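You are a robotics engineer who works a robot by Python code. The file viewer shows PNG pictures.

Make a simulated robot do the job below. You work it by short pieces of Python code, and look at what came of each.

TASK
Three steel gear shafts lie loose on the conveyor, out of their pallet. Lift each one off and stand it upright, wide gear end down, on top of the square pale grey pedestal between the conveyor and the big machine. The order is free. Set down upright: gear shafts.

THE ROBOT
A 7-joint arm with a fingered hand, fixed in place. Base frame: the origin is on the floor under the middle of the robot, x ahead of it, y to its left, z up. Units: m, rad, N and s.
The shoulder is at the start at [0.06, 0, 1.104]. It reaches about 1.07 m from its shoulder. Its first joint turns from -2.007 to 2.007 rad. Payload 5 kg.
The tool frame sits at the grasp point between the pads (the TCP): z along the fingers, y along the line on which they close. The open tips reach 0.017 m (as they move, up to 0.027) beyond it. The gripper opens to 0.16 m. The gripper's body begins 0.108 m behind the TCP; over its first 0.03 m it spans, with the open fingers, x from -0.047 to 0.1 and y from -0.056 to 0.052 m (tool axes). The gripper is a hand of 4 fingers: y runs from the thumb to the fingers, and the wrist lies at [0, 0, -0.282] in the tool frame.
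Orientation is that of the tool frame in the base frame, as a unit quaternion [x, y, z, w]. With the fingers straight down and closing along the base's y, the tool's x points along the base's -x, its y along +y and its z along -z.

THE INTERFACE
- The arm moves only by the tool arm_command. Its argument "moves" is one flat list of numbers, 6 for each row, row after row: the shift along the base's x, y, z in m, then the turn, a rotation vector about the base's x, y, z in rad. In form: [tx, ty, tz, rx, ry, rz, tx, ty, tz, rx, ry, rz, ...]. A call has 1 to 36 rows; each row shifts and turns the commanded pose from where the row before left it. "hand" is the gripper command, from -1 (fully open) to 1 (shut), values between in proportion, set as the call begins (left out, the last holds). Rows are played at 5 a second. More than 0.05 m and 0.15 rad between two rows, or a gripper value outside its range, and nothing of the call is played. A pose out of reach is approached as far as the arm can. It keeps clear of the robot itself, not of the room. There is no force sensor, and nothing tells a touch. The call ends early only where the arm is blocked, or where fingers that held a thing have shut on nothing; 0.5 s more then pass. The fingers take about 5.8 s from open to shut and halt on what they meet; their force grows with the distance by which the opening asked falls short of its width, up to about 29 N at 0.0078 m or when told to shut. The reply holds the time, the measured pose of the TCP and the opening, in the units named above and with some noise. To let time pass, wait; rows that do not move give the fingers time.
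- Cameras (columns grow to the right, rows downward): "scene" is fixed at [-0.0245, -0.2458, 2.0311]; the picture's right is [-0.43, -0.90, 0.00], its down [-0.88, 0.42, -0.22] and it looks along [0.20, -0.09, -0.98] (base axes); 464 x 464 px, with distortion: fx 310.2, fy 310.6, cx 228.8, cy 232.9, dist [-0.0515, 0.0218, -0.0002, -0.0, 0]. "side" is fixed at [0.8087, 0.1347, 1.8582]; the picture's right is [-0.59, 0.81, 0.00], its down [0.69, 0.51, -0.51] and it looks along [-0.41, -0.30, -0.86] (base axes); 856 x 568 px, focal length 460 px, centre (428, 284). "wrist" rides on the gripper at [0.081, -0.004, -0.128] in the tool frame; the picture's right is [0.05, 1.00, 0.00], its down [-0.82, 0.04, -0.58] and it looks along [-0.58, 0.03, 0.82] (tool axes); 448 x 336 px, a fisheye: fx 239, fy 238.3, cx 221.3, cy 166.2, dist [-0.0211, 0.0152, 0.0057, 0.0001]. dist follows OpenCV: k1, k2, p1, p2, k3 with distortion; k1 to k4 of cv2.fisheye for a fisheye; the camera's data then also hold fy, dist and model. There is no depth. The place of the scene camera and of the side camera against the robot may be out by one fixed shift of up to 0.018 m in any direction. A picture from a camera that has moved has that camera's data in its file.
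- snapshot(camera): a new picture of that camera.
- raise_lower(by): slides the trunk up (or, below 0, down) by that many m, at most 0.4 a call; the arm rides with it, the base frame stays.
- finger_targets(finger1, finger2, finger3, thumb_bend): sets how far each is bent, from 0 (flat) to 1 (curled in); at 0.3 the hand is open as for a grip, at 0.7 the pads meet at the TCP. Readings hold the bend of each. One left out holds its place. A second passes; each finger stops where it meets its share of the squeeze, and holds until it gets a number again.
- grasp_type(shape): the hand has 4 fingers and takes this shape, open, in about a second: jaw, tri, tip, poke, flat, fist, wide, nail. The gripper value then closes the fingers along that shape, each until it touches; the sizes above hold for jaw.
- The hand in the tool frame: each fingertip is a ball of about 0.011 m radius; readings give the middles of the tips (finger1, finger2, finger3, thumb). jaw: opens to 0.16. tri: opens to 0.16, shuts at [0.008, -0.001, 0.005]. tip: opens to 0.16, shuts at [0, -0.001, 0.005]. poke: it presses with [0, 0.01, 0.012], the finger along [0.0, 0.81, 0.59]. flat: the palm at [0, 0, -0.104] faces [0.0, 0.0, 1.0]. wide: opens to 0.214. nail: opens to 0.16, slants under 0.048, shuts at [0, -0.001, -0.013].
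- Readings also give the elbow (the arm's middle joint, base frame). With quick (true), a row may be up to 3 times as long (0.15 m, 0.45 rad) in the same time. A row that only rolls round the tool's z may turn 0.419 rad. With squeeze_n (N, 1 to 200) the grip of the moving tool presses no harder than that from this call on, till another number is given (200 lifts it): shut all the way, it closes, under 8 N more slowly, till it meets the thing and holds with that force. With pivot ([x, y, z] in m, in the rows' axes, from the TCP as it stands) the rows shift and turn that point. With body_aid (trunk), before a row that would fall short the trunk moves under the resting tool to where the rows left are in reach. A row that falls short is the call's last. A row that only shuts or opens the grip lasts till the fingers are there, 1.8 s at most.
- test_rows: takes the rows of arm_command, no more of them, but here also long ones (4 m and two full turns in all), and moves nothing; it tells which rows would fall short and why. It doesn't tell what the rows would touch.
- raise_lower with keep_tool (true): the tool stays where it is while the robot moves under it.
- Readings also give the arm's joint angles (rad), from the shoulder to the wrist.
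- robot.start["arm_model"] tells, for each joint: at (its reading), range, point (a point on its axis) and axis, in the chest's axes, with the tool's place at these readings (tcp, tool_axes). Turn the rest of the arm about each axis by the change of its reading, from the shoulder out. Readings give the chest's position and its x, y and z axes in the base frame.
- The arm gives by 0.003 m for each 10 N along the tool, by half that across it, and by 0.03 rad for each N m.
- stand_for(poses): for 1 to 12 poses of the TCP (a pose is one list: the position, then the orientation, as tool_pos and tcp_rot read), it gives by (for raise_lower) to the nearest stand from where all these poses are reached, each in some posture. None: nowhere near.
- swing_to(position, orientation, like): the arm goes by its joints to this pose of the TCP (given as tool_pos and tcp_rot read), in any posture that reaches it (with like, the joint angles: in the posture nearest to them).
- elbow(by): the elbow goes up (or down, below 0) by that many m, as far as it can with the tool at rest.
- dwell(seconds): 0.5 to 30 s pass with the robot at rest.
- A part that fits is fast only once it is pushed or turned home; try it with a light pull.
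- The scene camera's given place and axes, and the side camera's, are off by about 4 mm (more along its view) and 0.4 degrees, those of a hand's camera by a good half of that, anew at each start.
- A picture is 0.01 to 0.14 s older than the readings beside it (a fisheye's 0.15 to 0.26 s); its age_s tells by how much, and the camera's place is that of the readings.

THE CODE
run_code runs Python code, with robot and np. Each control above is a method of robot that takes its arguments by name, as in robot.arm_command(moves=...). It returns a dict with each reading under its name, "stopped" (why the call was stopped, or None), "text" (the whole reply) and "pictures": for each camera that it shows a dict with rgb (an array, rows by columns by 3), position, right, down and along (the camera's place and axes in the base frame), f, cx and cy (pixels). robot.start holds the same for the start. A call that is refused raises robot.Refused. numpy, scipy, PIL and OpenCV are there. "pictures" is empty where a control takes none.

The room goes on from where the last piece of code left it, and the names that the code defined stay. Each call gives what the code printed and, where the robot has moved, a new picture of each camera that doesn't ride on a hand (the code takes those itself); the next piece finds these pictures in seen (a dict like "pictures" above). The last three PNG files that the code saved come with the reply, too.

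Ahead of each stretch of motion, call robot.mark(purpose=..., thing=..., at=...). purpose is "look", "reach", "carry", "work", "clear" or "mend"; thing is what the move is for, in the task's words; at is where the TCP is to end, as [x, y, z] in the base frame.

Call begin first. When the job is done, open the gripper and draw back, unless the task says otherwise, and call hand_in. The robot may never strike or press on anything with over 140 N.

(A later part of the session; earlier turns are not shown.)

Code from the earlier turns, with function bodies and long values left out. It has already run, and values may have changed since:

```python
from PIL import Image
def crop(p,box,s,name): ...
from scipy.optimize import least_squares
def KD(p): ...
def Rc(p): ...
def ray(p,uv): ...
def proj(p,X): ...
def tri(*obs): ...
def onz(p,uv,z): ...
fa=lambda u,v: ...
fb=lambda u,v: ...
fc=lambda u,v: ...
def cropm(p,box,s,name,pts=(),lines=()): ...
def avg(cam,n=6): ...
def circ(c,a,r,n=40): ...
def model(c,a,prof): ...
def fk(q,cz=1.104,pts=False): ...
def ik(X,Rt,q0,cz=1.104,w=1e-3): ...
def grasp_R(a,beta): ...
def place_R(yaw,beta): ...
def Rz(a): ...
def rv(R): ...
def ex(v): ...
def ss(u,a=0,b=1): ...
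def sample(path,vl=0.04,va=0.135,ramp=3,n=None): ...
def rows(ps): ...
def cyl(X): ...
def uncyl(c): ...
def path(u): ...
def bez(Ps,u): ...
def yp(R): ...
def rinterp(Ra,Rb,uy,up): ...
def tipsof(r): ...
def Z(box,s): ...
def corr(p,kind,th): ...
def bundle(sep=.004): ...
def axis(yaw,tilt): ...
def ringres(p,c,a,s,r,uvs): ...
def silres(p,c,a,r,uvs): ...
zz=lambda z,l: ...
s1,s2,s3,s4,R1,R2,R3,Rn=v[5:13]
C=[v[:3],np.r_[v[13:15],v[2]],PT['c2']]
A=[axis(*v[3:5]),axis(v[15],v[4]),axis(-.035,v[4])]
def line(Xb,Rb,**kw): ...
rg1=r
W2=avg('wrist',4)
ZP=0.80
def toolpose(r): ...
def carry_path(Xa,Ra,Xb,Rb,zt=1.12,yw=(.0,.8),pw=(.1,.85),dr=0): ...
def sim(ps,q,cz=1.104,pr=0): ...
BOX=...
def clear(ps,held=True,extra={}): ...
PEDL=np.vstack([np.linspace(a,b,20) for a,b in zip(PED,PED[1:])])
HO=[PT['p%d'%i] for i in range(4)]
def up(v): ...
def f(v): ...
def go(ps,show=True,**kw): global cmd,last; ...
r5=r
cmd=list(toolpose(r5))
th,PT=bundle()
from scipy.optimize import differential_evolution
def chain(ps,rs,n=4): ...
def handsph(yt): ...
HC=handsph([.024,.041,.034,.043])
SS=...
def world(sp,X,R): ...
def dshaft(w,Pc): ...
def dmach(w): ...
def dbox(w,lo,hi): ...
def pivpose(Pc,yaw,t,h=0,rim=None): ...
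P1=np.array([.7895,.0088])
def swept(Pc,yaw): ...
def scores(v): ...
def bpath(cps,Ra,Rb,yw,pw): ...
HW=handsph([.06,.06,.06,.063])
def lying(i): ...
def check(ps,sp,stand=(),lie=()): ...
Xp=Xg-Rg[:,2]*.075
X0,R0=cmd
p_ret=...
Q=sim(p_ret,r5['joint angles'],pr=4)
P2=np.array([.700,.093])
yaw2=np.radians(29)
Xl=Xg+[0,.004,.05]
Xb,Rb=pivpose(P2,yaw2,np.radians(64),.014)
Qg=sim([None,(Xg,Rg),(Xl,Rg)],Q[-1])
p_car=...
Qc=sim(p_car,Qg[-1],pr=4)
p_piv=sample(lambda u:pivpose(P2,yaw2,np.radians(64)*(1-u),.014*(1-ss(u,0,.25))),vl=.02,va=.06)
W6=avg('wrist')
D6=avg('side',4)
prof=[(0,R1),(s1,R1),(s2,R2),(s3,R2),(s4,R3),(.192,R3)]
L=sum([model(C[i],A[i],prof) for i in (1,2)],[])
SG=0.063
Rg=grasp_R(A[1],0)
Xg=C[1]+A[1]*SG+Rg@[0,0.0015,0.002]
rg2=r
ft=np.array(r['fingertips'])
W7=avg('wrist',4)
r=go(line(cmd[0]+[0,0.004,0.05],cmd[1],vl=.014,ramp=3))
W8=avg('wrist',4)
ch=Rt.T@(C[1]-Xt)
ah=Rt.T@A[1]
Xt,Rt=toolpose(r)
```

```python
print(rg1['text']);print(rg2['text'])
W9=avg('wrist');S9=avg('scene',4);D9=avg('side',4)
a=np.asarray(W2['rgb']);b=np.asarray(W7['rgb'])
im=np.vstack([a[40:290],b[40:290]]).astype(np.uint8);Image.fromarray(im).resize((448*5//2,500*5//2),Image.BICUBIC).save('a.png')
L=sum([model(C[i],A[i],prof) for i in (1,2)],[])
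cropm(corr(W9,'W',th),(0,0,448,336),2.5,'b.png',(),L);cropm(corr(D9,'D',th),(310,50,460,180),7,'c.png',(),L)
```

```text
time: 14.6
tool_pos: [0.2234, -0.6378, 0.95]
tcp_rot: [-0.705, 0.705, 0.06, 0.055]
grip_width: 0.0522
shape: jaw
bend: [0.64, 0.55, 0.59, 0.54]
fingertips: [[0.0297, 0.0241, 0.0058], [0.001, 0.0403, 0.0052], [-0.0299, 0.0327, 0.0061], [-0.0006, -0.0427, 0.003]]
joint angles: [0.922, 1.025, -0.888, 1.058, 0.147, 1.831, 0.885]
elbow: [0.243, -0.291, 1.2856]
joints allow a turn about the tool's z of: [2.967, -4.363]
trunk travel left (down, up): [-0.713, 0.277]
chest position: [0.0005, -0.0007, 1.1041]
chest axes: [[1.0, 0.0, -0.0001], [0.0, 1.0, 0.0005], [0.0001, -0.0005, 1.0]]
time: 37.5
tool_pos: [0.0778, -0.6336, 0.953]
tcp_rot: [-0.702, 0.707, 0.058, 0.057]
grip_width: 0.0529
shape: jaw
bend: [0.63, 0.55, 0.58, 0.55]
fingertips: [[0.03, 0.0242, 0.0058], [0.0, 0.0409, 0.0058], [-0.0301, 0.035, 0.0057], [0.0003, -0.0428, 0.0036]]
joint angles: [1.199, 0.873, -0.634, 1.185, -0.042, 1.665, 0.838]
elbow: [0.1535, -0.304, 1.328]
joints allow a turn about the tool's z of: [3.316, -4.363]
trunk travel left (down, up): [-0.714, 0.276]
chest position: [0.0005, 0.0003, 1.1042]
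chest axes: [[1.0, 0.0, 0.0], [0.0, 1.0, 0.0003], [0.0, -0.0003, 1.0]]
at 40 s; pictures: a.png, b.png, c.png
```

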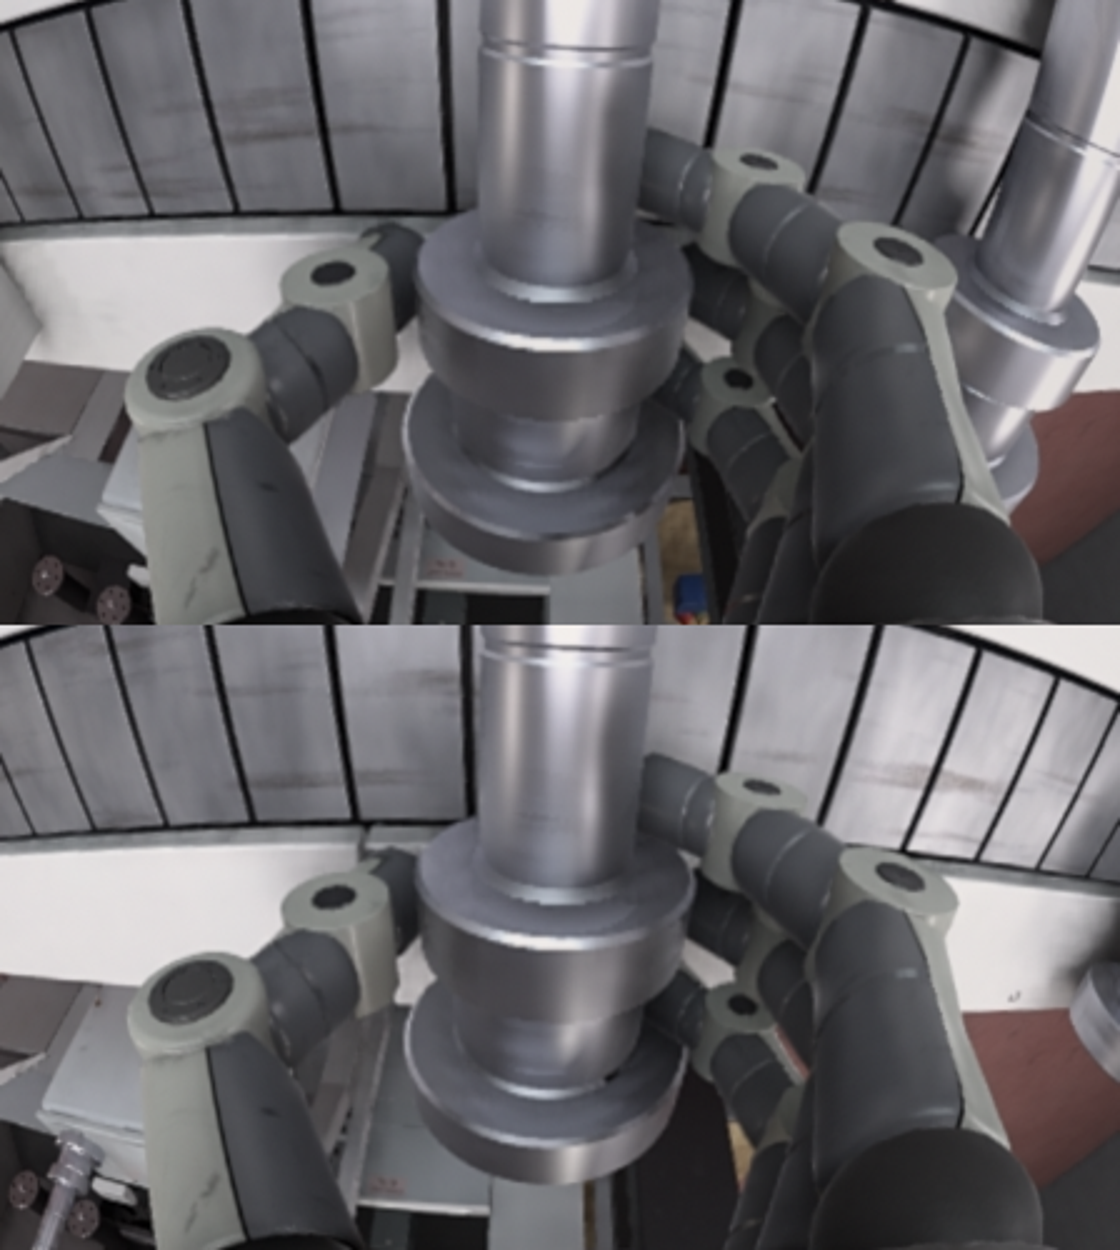

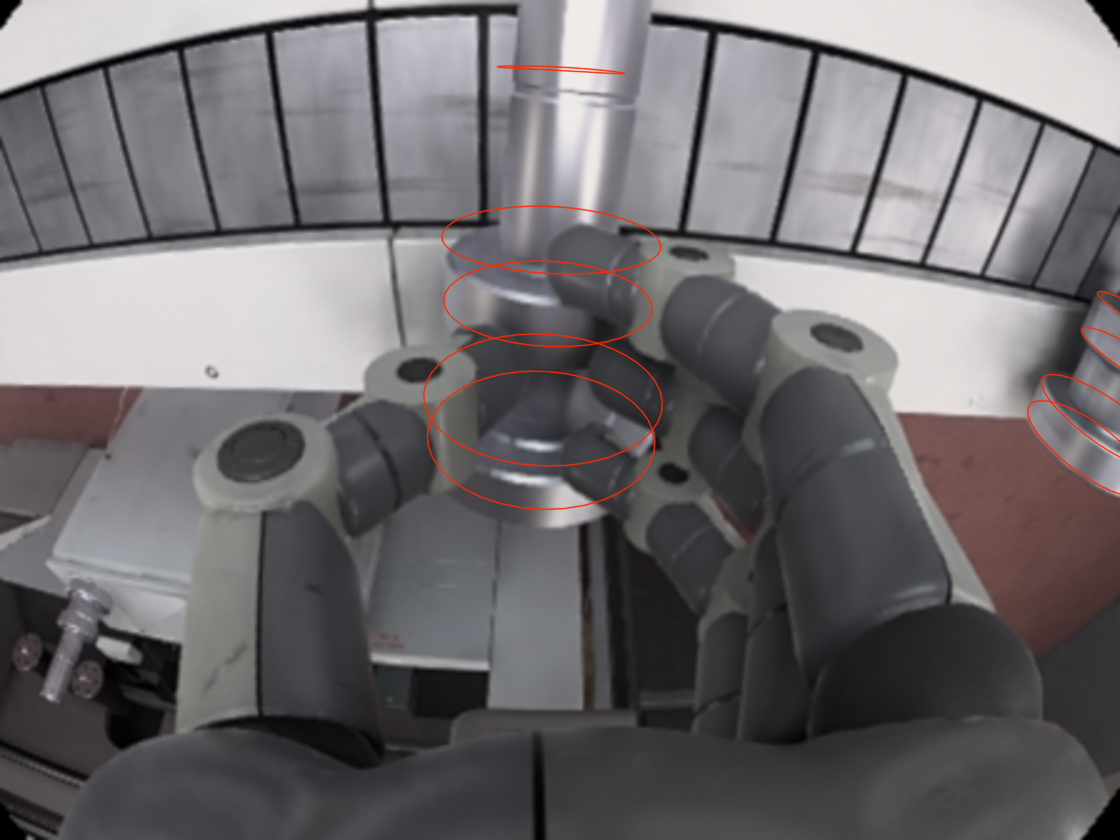

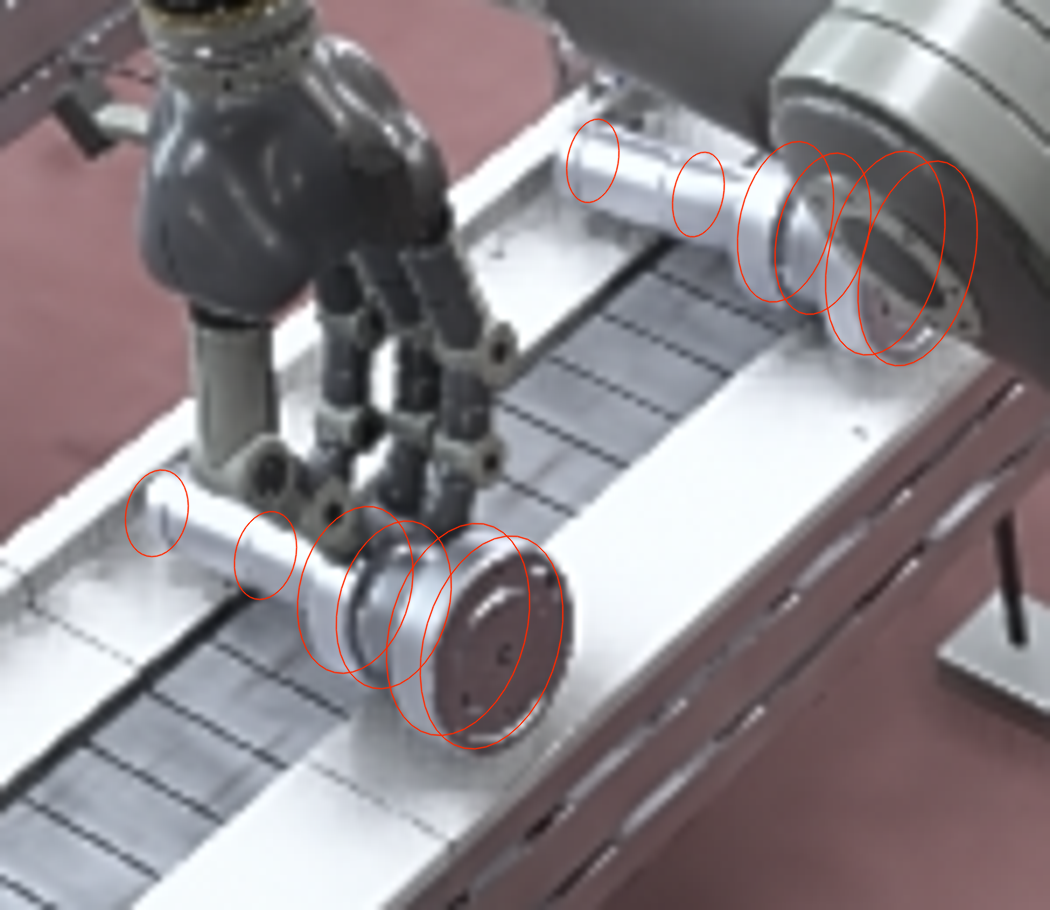

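```python
robot.mark(purpose='mend',thing='second gear shaft',at=[0.075,-0.632,0.944])
r=robot.arm_command(moves=[0.]*6*3,hand=-0.12);print(r['text']);r10=r
W10=avg('wrist',2);W10=avg('wrist',6)
Wc=corr(W10,'W',th)
from scipy.ndimage import map_coordinates,gaussian_filter
C[1]=np.array([.0768,-.5675,.9632]);A[1]=axis(-.03,.159)
cropm(Wc,(140,0,310,230),5,'a.png',(),model(C[1],A[1],prof))
```

```text
time: 41.5
tool_pos: [0.077, -0.6324, 1.0025]
tcp_rot: [-0.702, 0.707, 0.057, 0.057]
grip_width: 0.0896
shape: jaw
bend: [0.48, 0.48, 0.48, 0.48]
fingertips: [[0.0301, 0.0547, 0.0068], [-0.0005, 0.055, 0.0065], [-0.0305, 0.0552, 0.0069], [-0.0008, -0.0577, 0.0033]]
joint angles: [1.199, 0.824, -0.649, 1.141, -0.115, 1.78, 0.799]
elbow: [0.1487, -0.2945, 1.3469]
joints allow a turn about the tool's z of: [3.316, -4.189]
trunk travel left (down, up): [-0.714, 0.276]
chest position: [0.0005, 0.0005, 1.1042]
chest axes: [[1.0, 0.0, 0.0], [0.0, 1.0, 0.0002], [0.0, -0.0002, 1.0]]
at 42 s; pictures: scene, side, a.png
```

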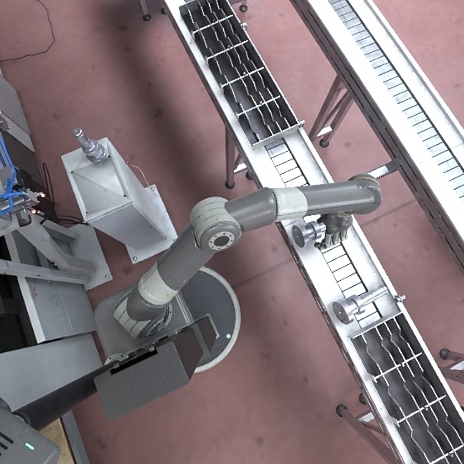

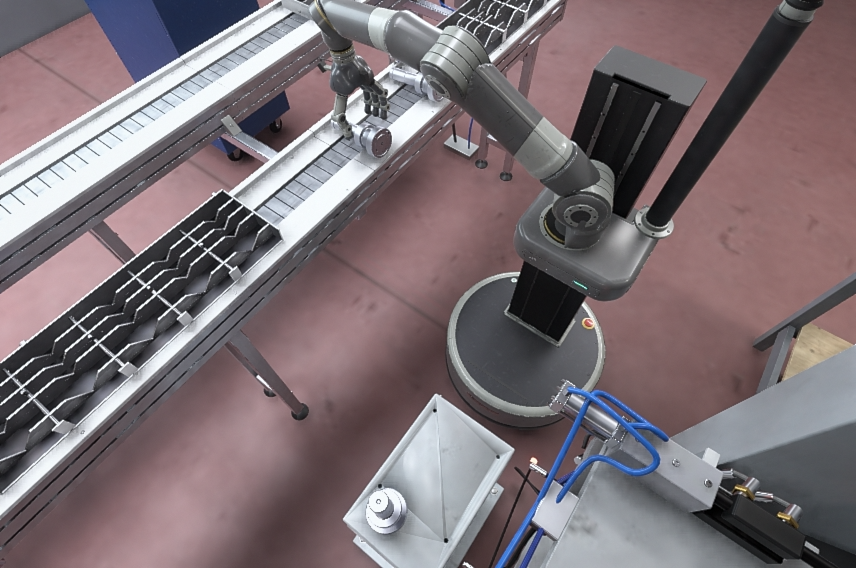

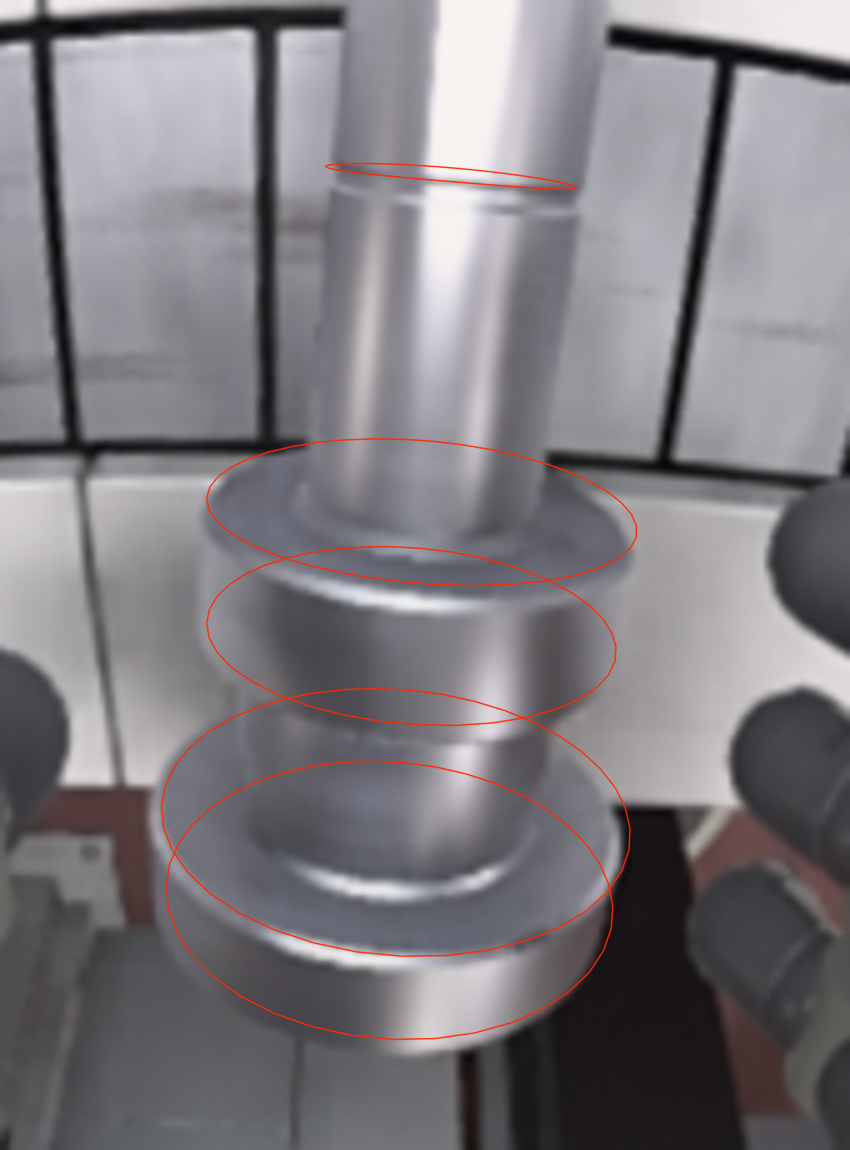

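```python
def fitpose(p,z,rings,sil,c0,a0,extra=None):
    u=np.cross(a0,[.3,.5,.8]);u/=np.linalg.norm(u);w=np.cross(a0,u)
    def ca(v): a=a0+v[3]*u+v[4]*w;return c0+v[:3],a/np.linalg.norm(a)
    def f(v):
        c,a=ca(v);res=[ringres(p,c,a,*prof[i],zz(z,l)) for i,l in rings.items()]+[silres(p,c,a,R3,zz(z,sil))]
        if extra: res.append(extra(c,a))
        return np.concatenate(res)
    s=least_squares(f,np.zeros(5),x_scale=.003);print('fit',2*s.cost,len(s.fun),*ca(s.x));return ca(s.x)
z5=Z((140,0),5)
rings={0:[(175,940),(230,1005),(310,1043),(400,1054),(500,1035),(575,980)],1:[(149,820),(180,885),(260,940),(380,968),(480,960),(580,915),(622,845),(185,742),(590,775)],
2:[(250,695),(320,730),(420,744),(500,742),(570,718)],3:[(201,515),(250,570),(330,600),(430,613),(540,606),(633,555),(260,460),(580,485)],4:[(333,183),(400,197),(500,207),(580,208)]}
sil=[(345,20),(336,130),(321,300),(309,430),(608,20),(590,140),(565,320),(548,440)]
fitpose(Wc,z5,rings,sil,C[1],A[1])
C[1],A[1]=fitpose(Wc,z5,rings,sil,C[1],A[1],lambda c,a:[(c[2]-.9632)/.0007,(a[2]+.155)/.005])
print(tri((corr(D9,'D',th),Z((310,50),7)(505,654)),(Wc,proj(Wc,C[1])[0])))
```

```text
fit 11.658107866529463 40 [ 0.0788 -0.5657  0.9626] [-0.0502 -0.9913 -0.1213]
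fit 23.417956271699946 42 [ 0.0788 -0.565   0.9634] [-0.0509 -0.988  -0.1461]
(array([ 0.0792, -0.5652,  0.9633]), [array([ 0.1, -0.1]), array([-0.4, -0.2])])
at 42 s; pictures: none, as the robot has not moved
```

```python
SG=0.065;DEP=0.009
def grab(i):
    global cmd
    Rg=grasp_R(A[i],0);Xg=C[i]+A[i]*SG+Rg@[0,0.001,DEP];print('Xg',Xg)
    r=go(line(Xg,Rg,vl=.018,ramp=2),show=False);assert not r['stopped']
    e=Xg-np.array(r['tool_pos']);assert np.linalg.norm(e)<.005
    first=list(e)+[0,0,0] if np.linalg.norm(e)>.0012 else [0.]*6
    r=robot.arm_command(moves=[float(x) for x in first]+[0.]*6*8,hand=1);print(r['text'])
    Xt,Rt=toolpose(r);print('in hand',Rt.T@(C[i]-Xt),Rt.T@A[i]);return r
robot.mark(purpose='mend',thing='second gear shaft',at=[0.0745,-0.628,0.945])
rg2=grab(1);W7=avg('wrist',4)
Xt,Rt=toolpose(rg2);ch=Rt.T@(C[1]-Xt);ah=Rt.T@A[1]
cropm(corr(W7,'W',th),(0,0,448,336),2.5,'a.png',tipsof(rg2),model(C[1],A[1],prof))
```

```text
Xg [ 0.0746 -0.6278  0.945 ]
err [-0.0012  0.0003 -0.0008] [0.0007 0.0009 0.0005]
time: 45.2
tool_pos: [0.0748, -0.628, 0.9454]
tcp_rot: [-0.688, 0.722, 0.05, 0.053]
grip_width: 0.0524
shape: jaw
bend: [0.63, 0.55, 0.59, 0.54]
fingertips: [[0.03, 0.024, 0.007], [-0.0005, 0.0401, 0.0067], [-0.0297, 0.0319, 0.0072], [0.0, -0.0449, 0.0026]]
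joint angles: [1.182, 0.855, -0.649, 1.25, 0.002, 1.602, 0.88]
elbow: [0.155, -0.296, 1.3364]
joints allow a turn about the tool's z of: [3.316, -4.363]
trunk travel left (down, up): [-0.714, 0.276]
chest position: [0.0005, 0.0005, 1.1042]
chest axes: [[1.0, -0.0001, 0.0], [0.0001, 1.0, 0.0002], [0.0, -0.0002, 1.0]]
in hand [-0.0651 -0.001  -0.0086] [1.     0.0033 0.0008]
at 45 s; pictures: scene, side, a.png
```

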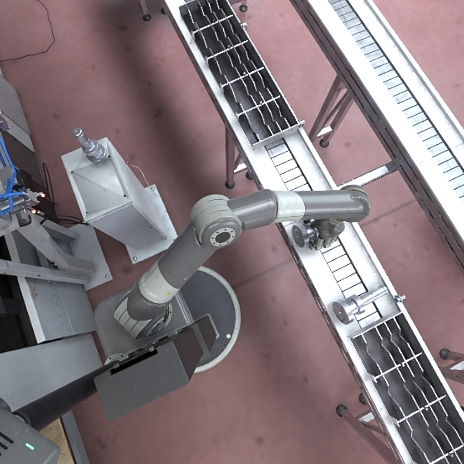

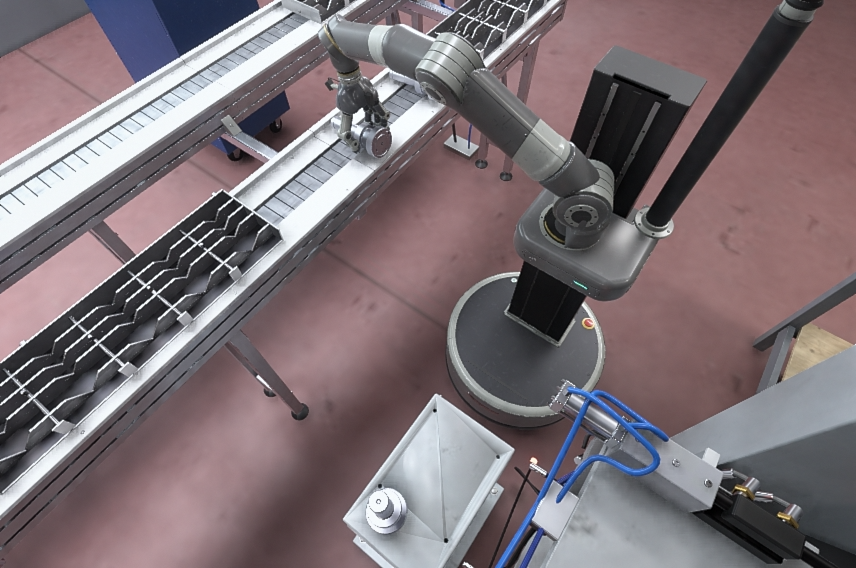

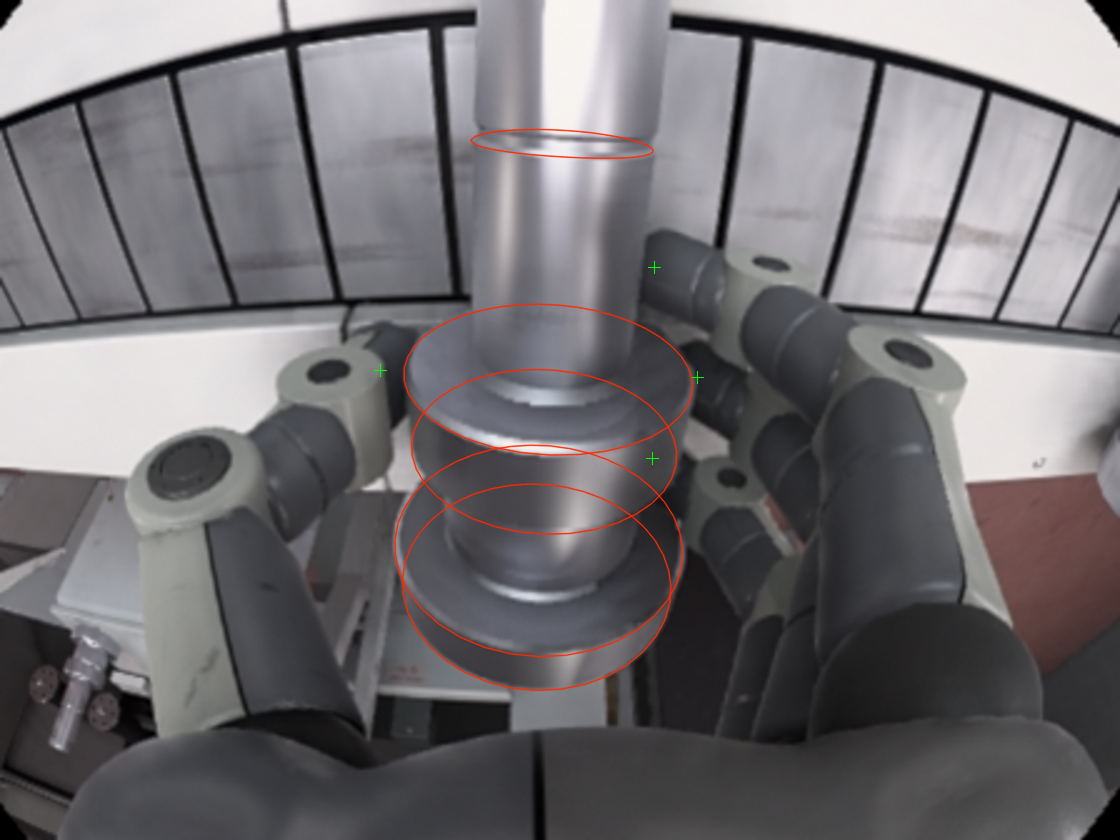

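```python
robot.mark(purpose='carry',thing='second gear shaft',at=[float(P2[0]),float(P2[1]),ZP+SG])
r=go(line(cmd[0]+[0,0.002,0.05],cmd[1],vl=.012,ramp=4));r8=r
W8=avg('wrist',4)
Xt,Rt=toolpose(r)
cropm(corr(W8,'W',th),(0,0,448,336),2.5,'a.png',tipsof(r),model(Xt+Rt@ch,Rt@ah,prof))
```

```text
time: 47.9
tool_pos: [0.0752, -0.625, 0.9948]
tcp_rot: [-0.687, 0.723, 0.052, 0.054]
grip_width: 0.0471
shape: jaw
bend: [0.65, 0.56, 0.59, 0.55]
fingertips: [[0.0301, 0.021, 0.0067], [0.0001, 0.0385, 0.0075], [-0.0297, 0.0319, 0.0072], [-0.0007, -0.0412, 0.0041]]
joint angles: [1.175, 0.799, -0.668, 1.215, -0.073, 1.716, 0.85]
elbow: [0.1525, -0.2843, 1.353]
joints allow a turn about the tool's z of: [3.316, -4.363]
trunk travel left (down, up): [-0.714, 0.276]
chest position: [0.0001, -0.0015, 1.105]
chest axes: [[1.0, 0.0, -0.0002], [0.0, 1.0, 0.002], [0.0002, -0.002, 1.0]]
err [ 0.0006  0.0008 -0.0002] [0.0035 0.0008 0.0005]
at 48 s; pictures: scene, side, a.png
```

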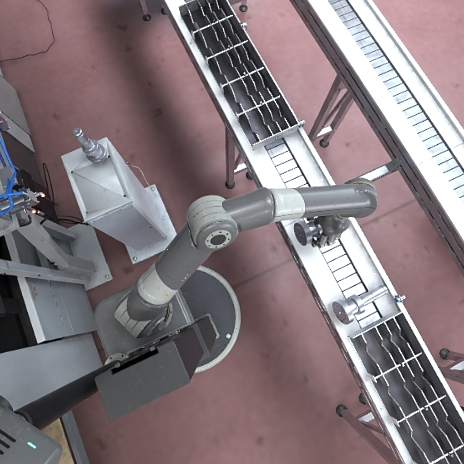

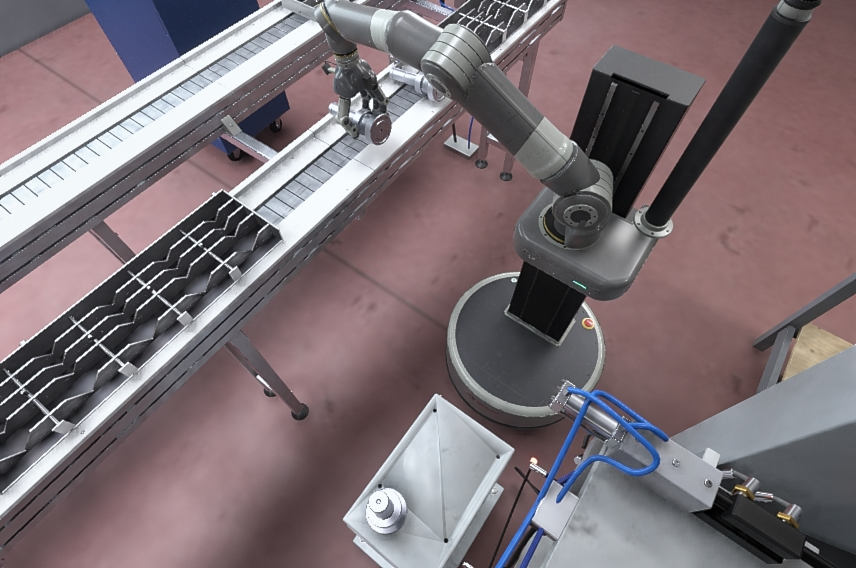

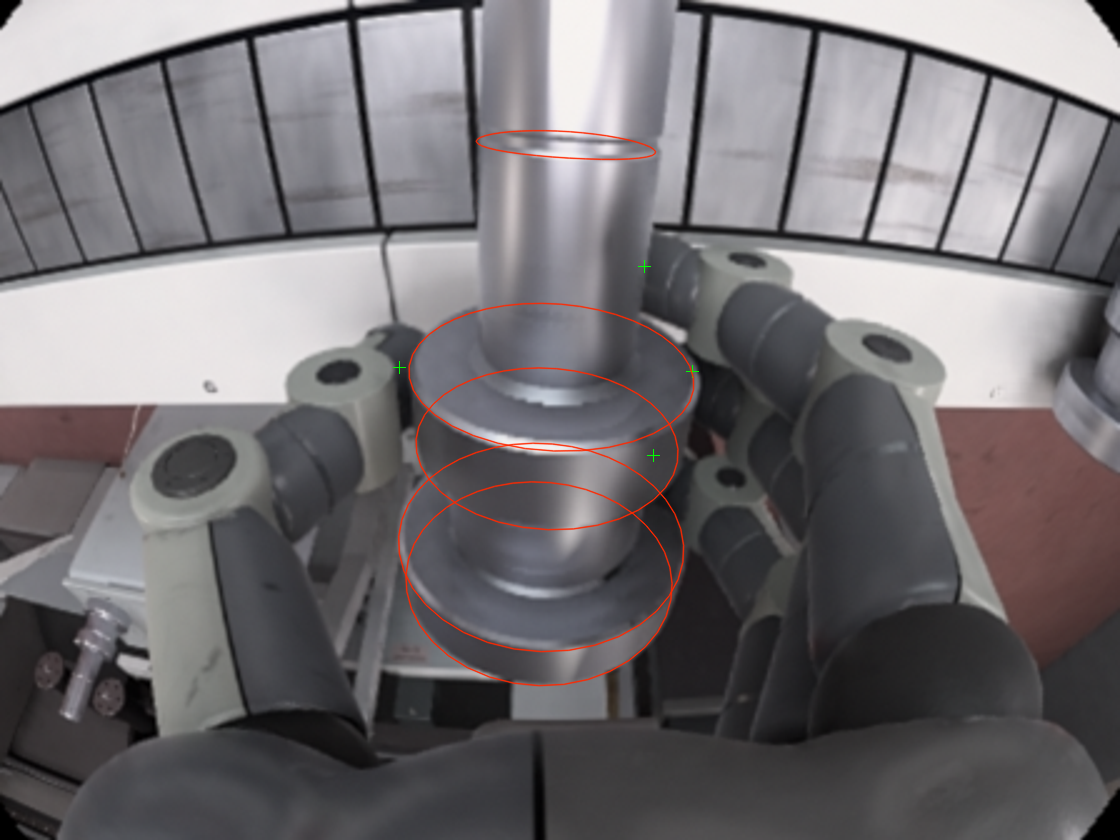

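```python
ZH=-0.0085
SS=np.vstack([chain([[.02,0,ZH],[.115,0,ZH]],[.018,.02],8),np.c_[circ([.009-SG,0,ZH],[1,0,.001],.033,13),np.full(13,.011)]])
HC=handsph([.021,.039,.032,.041])
P2=np.array([.696,.090]);yaw2=np.radians(29.5);T0=np.radians(66);H0=.014
P3=np.array([.580,0.0]);print(scores(np.r_[P2,yaw2,P3,np.radians(75)]))
Xl,Rl=cmd;Xb,Rb=pivpose(P2,yaw2,T0,H0);print(Xb)
def carry2(cps,Ra,Rb,yw):
    pa=yp(Ra)[1];pb=yp(Rb)[1];k=(pa-np.radians(87))/(pa-pb)
    return lambda u:(bez(cps,u),rinterp(Ra,Rb,ss(u,*yw),k*ss(u,0,.25)+(1-k)*ss(u,.55,1)))
p_car=sample(carry2([Xl,Xl+[0,.03,.1],[.45,-.45,1.08],[.5,-.05,.99],Xb+[-.1,-.045,.05],Xb],Rl,Rb,(.03,.85)),vl=.038,va=.11,ramp=5)
Qc=sim(p_car,r8['joint angles'],pr=5);check(p_car,np.vstack([HC,SS]),[P1],[2])
p_piv=sample(lambda u:pivpose(P2,yaw2,T0*(1-u),H0*(1-ss(u,0,.25))),vl=.02,va=.06)
Qp=sim(p_piv,Qc[-1]);check(p_piv,np.vstack([HC,SS]),[P1])
print(robot.test_rows(moves=rows(p_car[::2]+p_piv[::2]+p_piv[-1:]))['text'])
```

```text
[0.0165 0.015  0.0949 0.0098 0.0058 0.036  0.0205]
[0.7723 0.1332 0.8709]
0 [ 0.0754 -0.6234  1.002 ] [ 1.17  0.79 -0.67  1.21 -0.08  1.73  0.85] [ 0.152 -0.284  1.354] [ 0.073 -0.664  1.281]
5 [ 0.1754 -0.5448  1.0523] [ 0.83  0.43 -0.69  1.62 -0.09  1.38  0.98] [ 0.169 -0.157  1.443] [ 0.174 -0.537  1.334]
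10 [ 0.3097 -0.4154  1.0498] [ 0.54  0.19 -0.55  1.89 -0.21  1.22  1.  ] [ 0.142 -0.073  1.477] [ 0.301 -0.404  1.331]
15 [ 0.4255 -0.271   1.0246] [ 0.32  0.13 -0.35  2.01 -0.23  1.12  0.95] [ 0.139 -0.041  1.483] [ 0.412 -0.265  1.306]
20 [ 0.5303 -0.121   0.9862] [ 0.13  0.24 -0.15  1.98 -0.19  1.    0.88] [ 0.186 -0.023  1.471] [ 0.509 -0.123  1.267]
25 [0.6376 0.0235 0.9361] [ 0.04  0.43  0.03  1.86 -0.04  0.75  0.79] [ 0.257 -0.006  1.439] [ 0.579 -0.006  1.21 ]
30 [0.7539 0.124  0.8799] [-0.04  0.71  0.11  1.6   0.07  0.54  0.86] [0.342 0.015 1.372] [0.656 0.068 1.138]
32 [0.7723 0.1332 0.8709] [-0.06  0.76  0.1   1.53  0.06  0.55  0.87] [0.355 0.02  1.357] [0.673 0.077 1.128]
n 33 max dq [0.1  0.1  0.04 0.11 0.03 0.11 0.04] min|q6| 0.54 minq4 1.21 err 0.0
{'conv': (0.022, 0), 'palA': (0.076, 11), 'palB': (0.296, 0), 'ped': (0.015, 33), 'mach': (0.018, 33), 'stand0': (0.02, 31), 'lie2': (0.188, 0)}
n 22 max dq [0.1  0.07 0.11 0.06 0.1  0.11 0.04] min|q6| 0.0 minq4 1.53 err 0.0
{'conv': (0.43, 22), 'palA': (0.447, 22), 'palB': (0.847, 22), 'ped': (-0.002, 22), 'mach': (0.018, 0), 'stand0': (0.016, 9)}
every row is in reach
fingertips at the last pose, as now bent (base frame): [[0.721, 0.08, 0.895], [0.73, 0.064, 0.865], [0.726, 0.07, 0.835], [0.688, 0.133, 0.865]]
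at 48 s; pictures: scene, side
```

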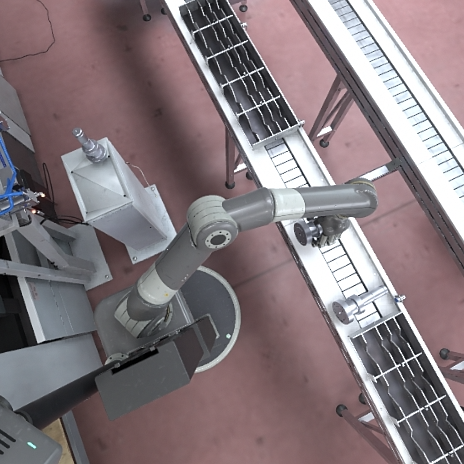

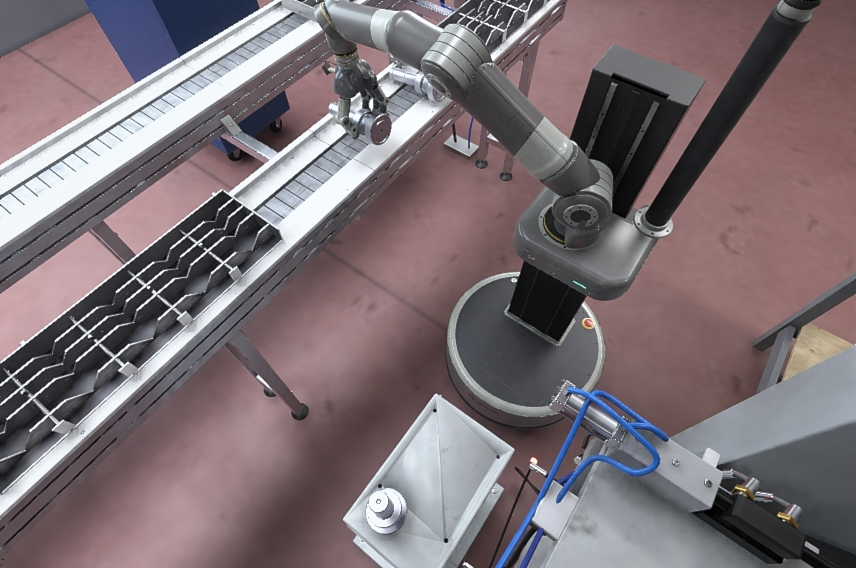

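```python
HO_=handsph([.052,.052,.052,.054])
b=[(.68,.74),(.08,.106),(.2,.7),(.578,.6),(-.003,.01),(.9,1.5)]
s=differential_evolution(lambda v:-scores(v).min()-.02*np.minimum(scores(v),.04).sum(),b,seed=1,maxiter=40,popsize=10,polish=False);print(s.x,np.degrees(s.x[[2,5]]),scores(s.x))
P2=s.x[:2];yaw2=s.x[2];P3=s.x[3:5];yaw3=s.x[5]
Xb,Rb=pivpose(P2,yaw2,T0,H0)
p_car=sample(carry2([Xl,Xl+[0,.03,.1],[.45,-.45,1.08],[.5,-.05,.99],Xb+[-.11,-.04,.05],Xb],Rl,Rb,(.03,.85)),vl=.038,va=.11,ramp=5)
Qc=sim(p_car,r8['joint angles'],pr=8);check(p_car,np.vstack([HC,SS]),[P1],[2])
def armclear(Q):
    out=[]
    for q in Q:
        J=fk(q,pts=True)[2];out.append(dmach(chain([J[1],J[3],J[5]],[.075,.08,.068],8)))
    print('arm to machine',round(min(out),3),int(np.argmin(out)))
armclear(Qc)
p_piv=sample(lambda u:pivpose(P2,yaw2,T0*(1-u),H0*(1-ss(u,0,.25))),vl=.02,va=.06)
Qp=sim(p_piv,Qc[-1]);check(p_piv,np.vstack([HC,SS]),[P1]);armclear(Qp)
print(robot.test_rows(moves=rows(p_car[::2]+p_piv[::2]+p_piv[-1:]))['text'])
```

```text
[ 0.7035  0.0956  0.4663  0.5785 -0.0028  1.158 ] [26.7176 66.3503] [0.0158 0.0159 0.0887 0.0158 0.0161 0.0304 0.019 ]
0 [ 0.0754 -0.6234  1.002 ] [ 1.17  0.79 -0.67  1.21 -0.08  1.73  0.85] [ 0.152 -0.284  1.354] [ 0.073 -0.664  1.281]
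8 [ 0.2598 -0.468   1.0545] [ 0.64  0.26 -0.62  1.8  -0.17  1.27  1.01] [ 0.152 -0.097  1.469] [ 0.253 -0.455  1.336]
16 [ 0.4493 -0.2372  1.0172] [ 0.27  0.14 -0.31  2.02 -0.23  1.1   0.97] [ 0.146 -0.036  1.482] [ 0.435 -0.233  1.299]
24 [0.6189 0.0016 0.9461] [ 0.03  0.39 -0.01  1.89 -0.08  0.8   0.87] [ 0.243 -0.006  1.447] [ 0.568 -0.018  1.222]
32 [0.7818 0.135  0.8709] [-0.08  0.78  0.08  1.5   0.04  0.55  0.95] [0.359 0.027 1.352] [0.679 0.084 1.128]
n 33 max dq [0.1  0.1  0.04 0.12 0.03 0.11 0.04] min|q6| 0.54 minq4 1.21 err 0.0
{'conv': (0.022, 0), 'palA': (0.076, 11), 'palB': (0.296, 0), 'ped': (0.015, 33), 'mach': (0.012, 33), 'stand0': (0.02, 33), 'lie2': (0.188, 0)}
arm to machine 0.003 33
n 22 max dq [0.09 0.06 0.1  0.07 0.07 0.12 0.02] min|q6| 0.01 minq4 1.5 err 0.0
{'conv': (0.448, 22), 'palA': (0.464, 22), 'palB': (0.858, 22), 'ped': (-0.002, 22), 'mach': (0.012, 0), 'stand0': (0.015, 5)}
arm to machine 0.003 0
every row is in reach
fingertips at the last pose, as now bent (base frame): [[0.728, 0.084, 0.895], [0.736, 0.068, 0.865], [0.733, 0.074, 0.835], [0.697, 0.138, 0.865]]
at 48 s; pictures: scene, side
```

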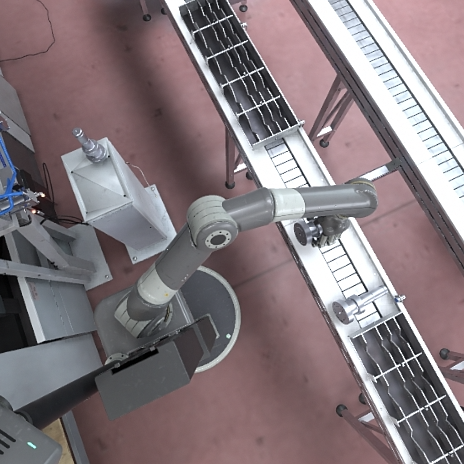

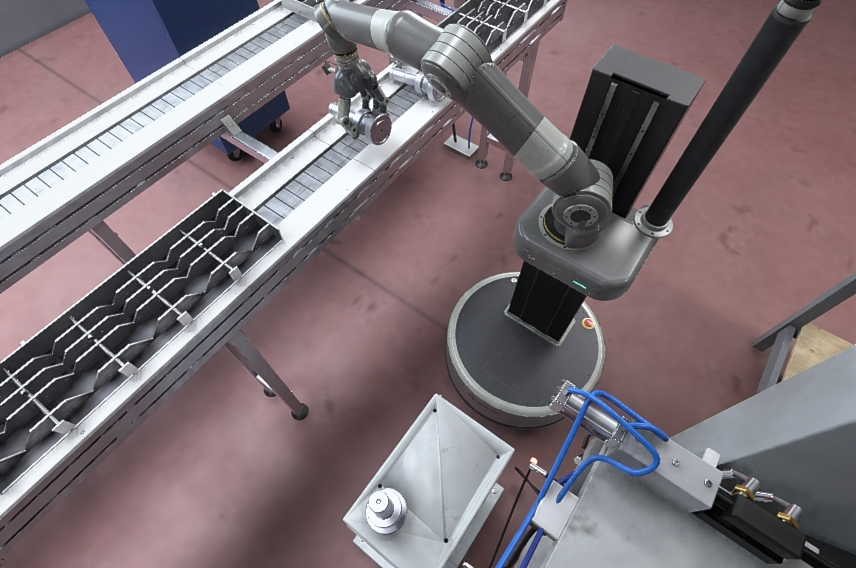

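```python
T0=np.radians(61);H0=.012
Xb,Rb=pivpose(P2,yaw2,T0,H0)
def carry2(cps,Ra,Rb,yw):
    pa=yp(Ra)[1];pb=yp(Rb)[1];k=(pa-np.radians(86))/(pa-pb)
    return lambda u:(bez(cps,u),rinterp(Ra,Rb,ss(u,*yw),k*ss(u,0,.25)+(1-k)*ss(u,.6,1)))
p_car=sample(carry2([Xl,Xl+[0,.03,.1],[.45,-.45,1.08],[.5,-.05,.99],Xb+[-.11,-.04,.05],Xb],Rl,Rb,(.03,.85)),vl=.038,va=.11,ramp=5)
check(p_car,np.vstack([HC,SS]),[P1],[2]);print(len(p_car))
r=go(p_car);r11=r
W11=avg('wrist');S11=avg('scene',3);D11=avg('side',3)
Xt,Rt=toolpose(r);L=model(Xt+Rt@ch,Rt@ah,prof)+model([*P1,ZP],[0,0,1],prof);HO=[PT['p%d'%i] for i in range(4)]
cropm(corr(W11,'W',th),(0,0,448,336),2.5,'a.png',HO,L+[PEDL]);cropm(corr(S11,'S',th),(0,110,140,240),7,'c.png',HO,L)
```

```text
{'conv': (0.022, 0), 'palA': (0.078, 11), 'palB': (0.296, 0), 'ped': (0.013, 33), 'mach': (0.02, 32), 'stand0': (0.018, 33), 'lie2': (0.188, 0)}
34
time: 55.8
tool_pos: [0.7781, 0.1321, 0.8733]
tcp_rot: [0.941, 0.226, 0.244, -0.058]
grip_width: 0.0471
shape: jaw
bend: [0.65, 0.55, 0.59, 0.56]
fingertips: [[0.03, 0.0203, 0.0067], [0.0001, 0.0385, 0.0075], [-0.0303, 0.0317, 0.0078], [-0.0007, -0.0412, 0.0041]]
joint angles: [-0.023, 0.737, 0.131, 1.606, 0.176, 0.391, 0.862]
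elbow: [0.3516, 0.0104, 1.3641]
joints allow a turn about the tool's z of: [2.967, -4.712]
trunk travel left (down, up): [-0.714, 0.276]
chest position: [0.0013, 0.0008, 1.1055]
chest axes: [[1.0, 0.0, -0.0024], [0.0, 1.0, -0.0005], [0.0024, 0.0005, 1.0]]
err [ 0.0009 -0.0006  0.0007] [-0.0006 -0.0014  0.0048]
at 56 s; pictures: scene, side, a.png, c.png
```

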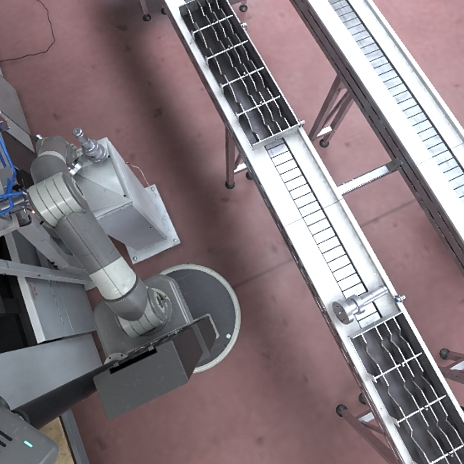

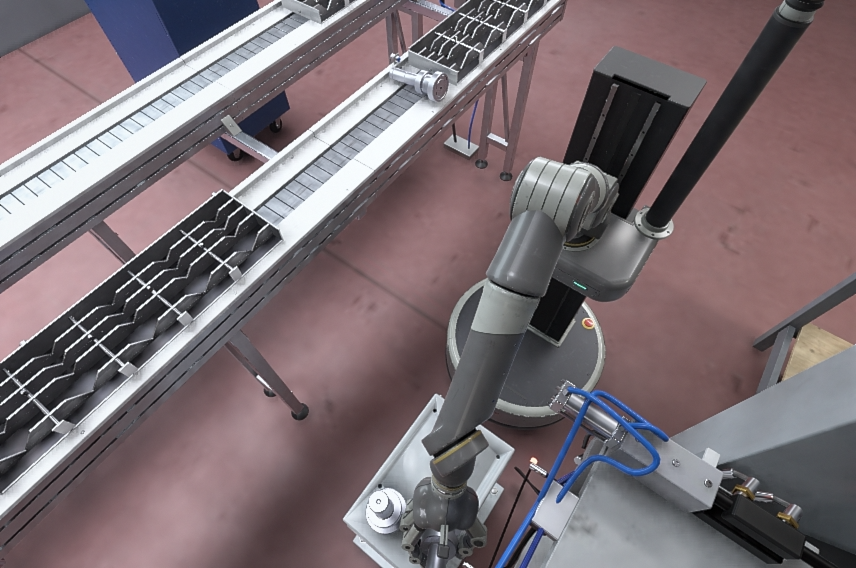

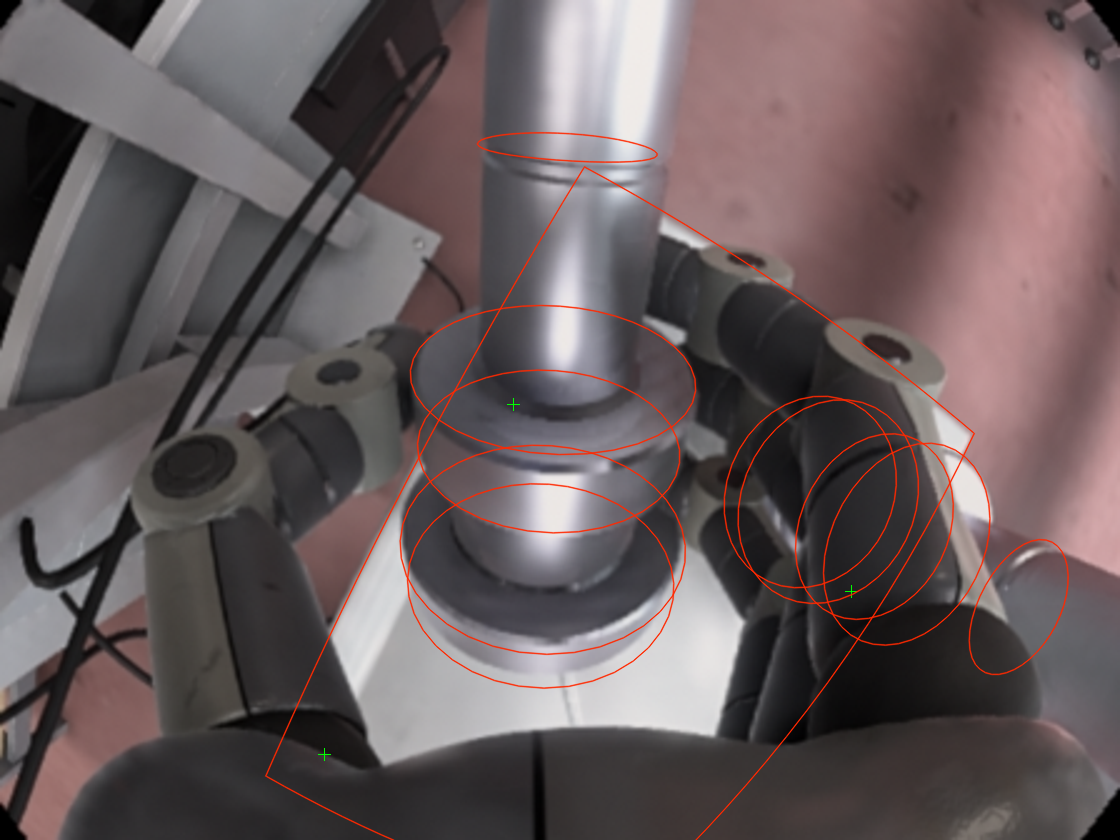

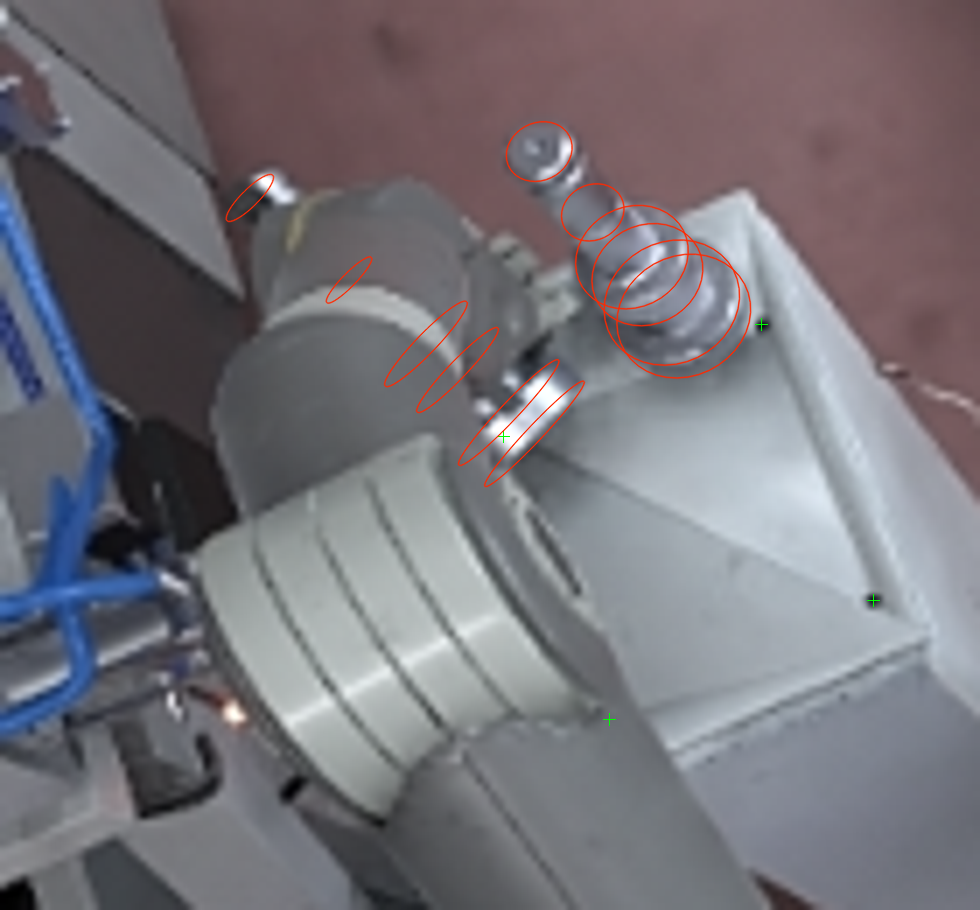

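```python
crop(W11,(140,0,310,290),4,'a.png')
```

```text
at 56 s; pictures: a.png
```

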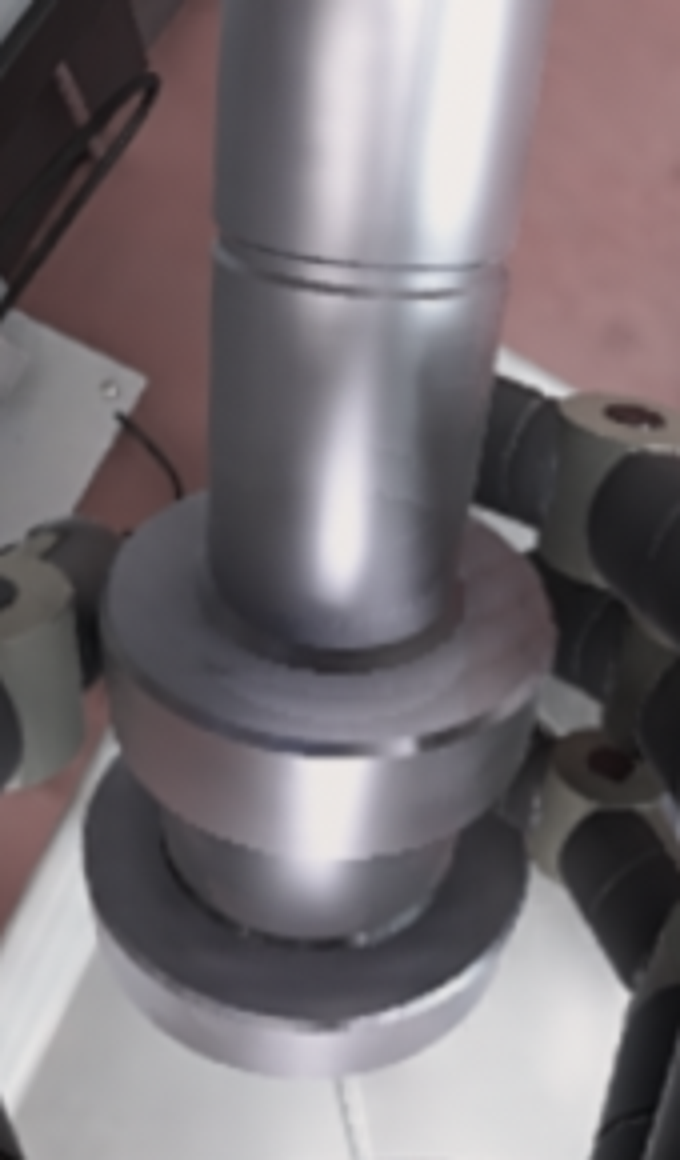

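```python
z6=Z((140,0),4);Wc=corr(W11,'W',th)
rings={0:[(120,985),(180,1045),(250,1073),(320,1079),(400,1060),(470,1005)],1:[(84,850),(105,925),(170,990),(250,1021),(330,1025),(420,1000),(500,940),(530,865),(112,770)],
2:[(165,812),(230,848),(320,861),(400,852),(470,822)],3:[(101,615),(125,680),(200,732),(320,753),(430,743),(520,700),(556,630),(535,565),(490,528),(190,495),(130,538)],4:[(216,246),(280,272),(370,285),(450,283),(503,268)]}
sil=[(224,20),(217,150),(211,330),(206,480),(551,20),(529,150),(499,340),(474,490)]
cw,aw=fitpose(Wc,z6,rings,sil,Xt+Rt@ch,Rt@ah)
ch2=Rt.T@(cw-Xt);ah2=Rt.T@aw;print(ch2,ah2,'axis at x=0',ch2-ah2*ch2[0]/ah2[0])
def lowrim(c,a):
    n=np.array([0,0,-1.]);n-=a*(n@a);return c+.042*n/np.linalg.norm(n)
print('rim',lowrim(cw,aw),'tilt',np.degrees(np.arccos(aw[2])),'yaw',np.degrees(np.arctan2(aw[1],aw[0])))
L=model(cw,aw,prof)
cropm(Wc,(140,0,310,290),3,'a.png',(),L);cropm(corr(S11,'S',th),(20,120,110,190),9,'c.png',(),L)
```

```text
fit 36.18337900212456 44 [0.7263 0.1077 0.8437] [0.7385 0.3541 0.5738]
[-0.0644 -0.0018 -0.0019] [ 0.9944  0.0203 -0.1039] axis at x=0 [ 0.     -0.0005 -0.0086]
rim [0.748  0.1181 0.8093] tilt 54.983149998719256 yaw 25.617576503292156
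at 56 s; pictures: a.png, c.png
```

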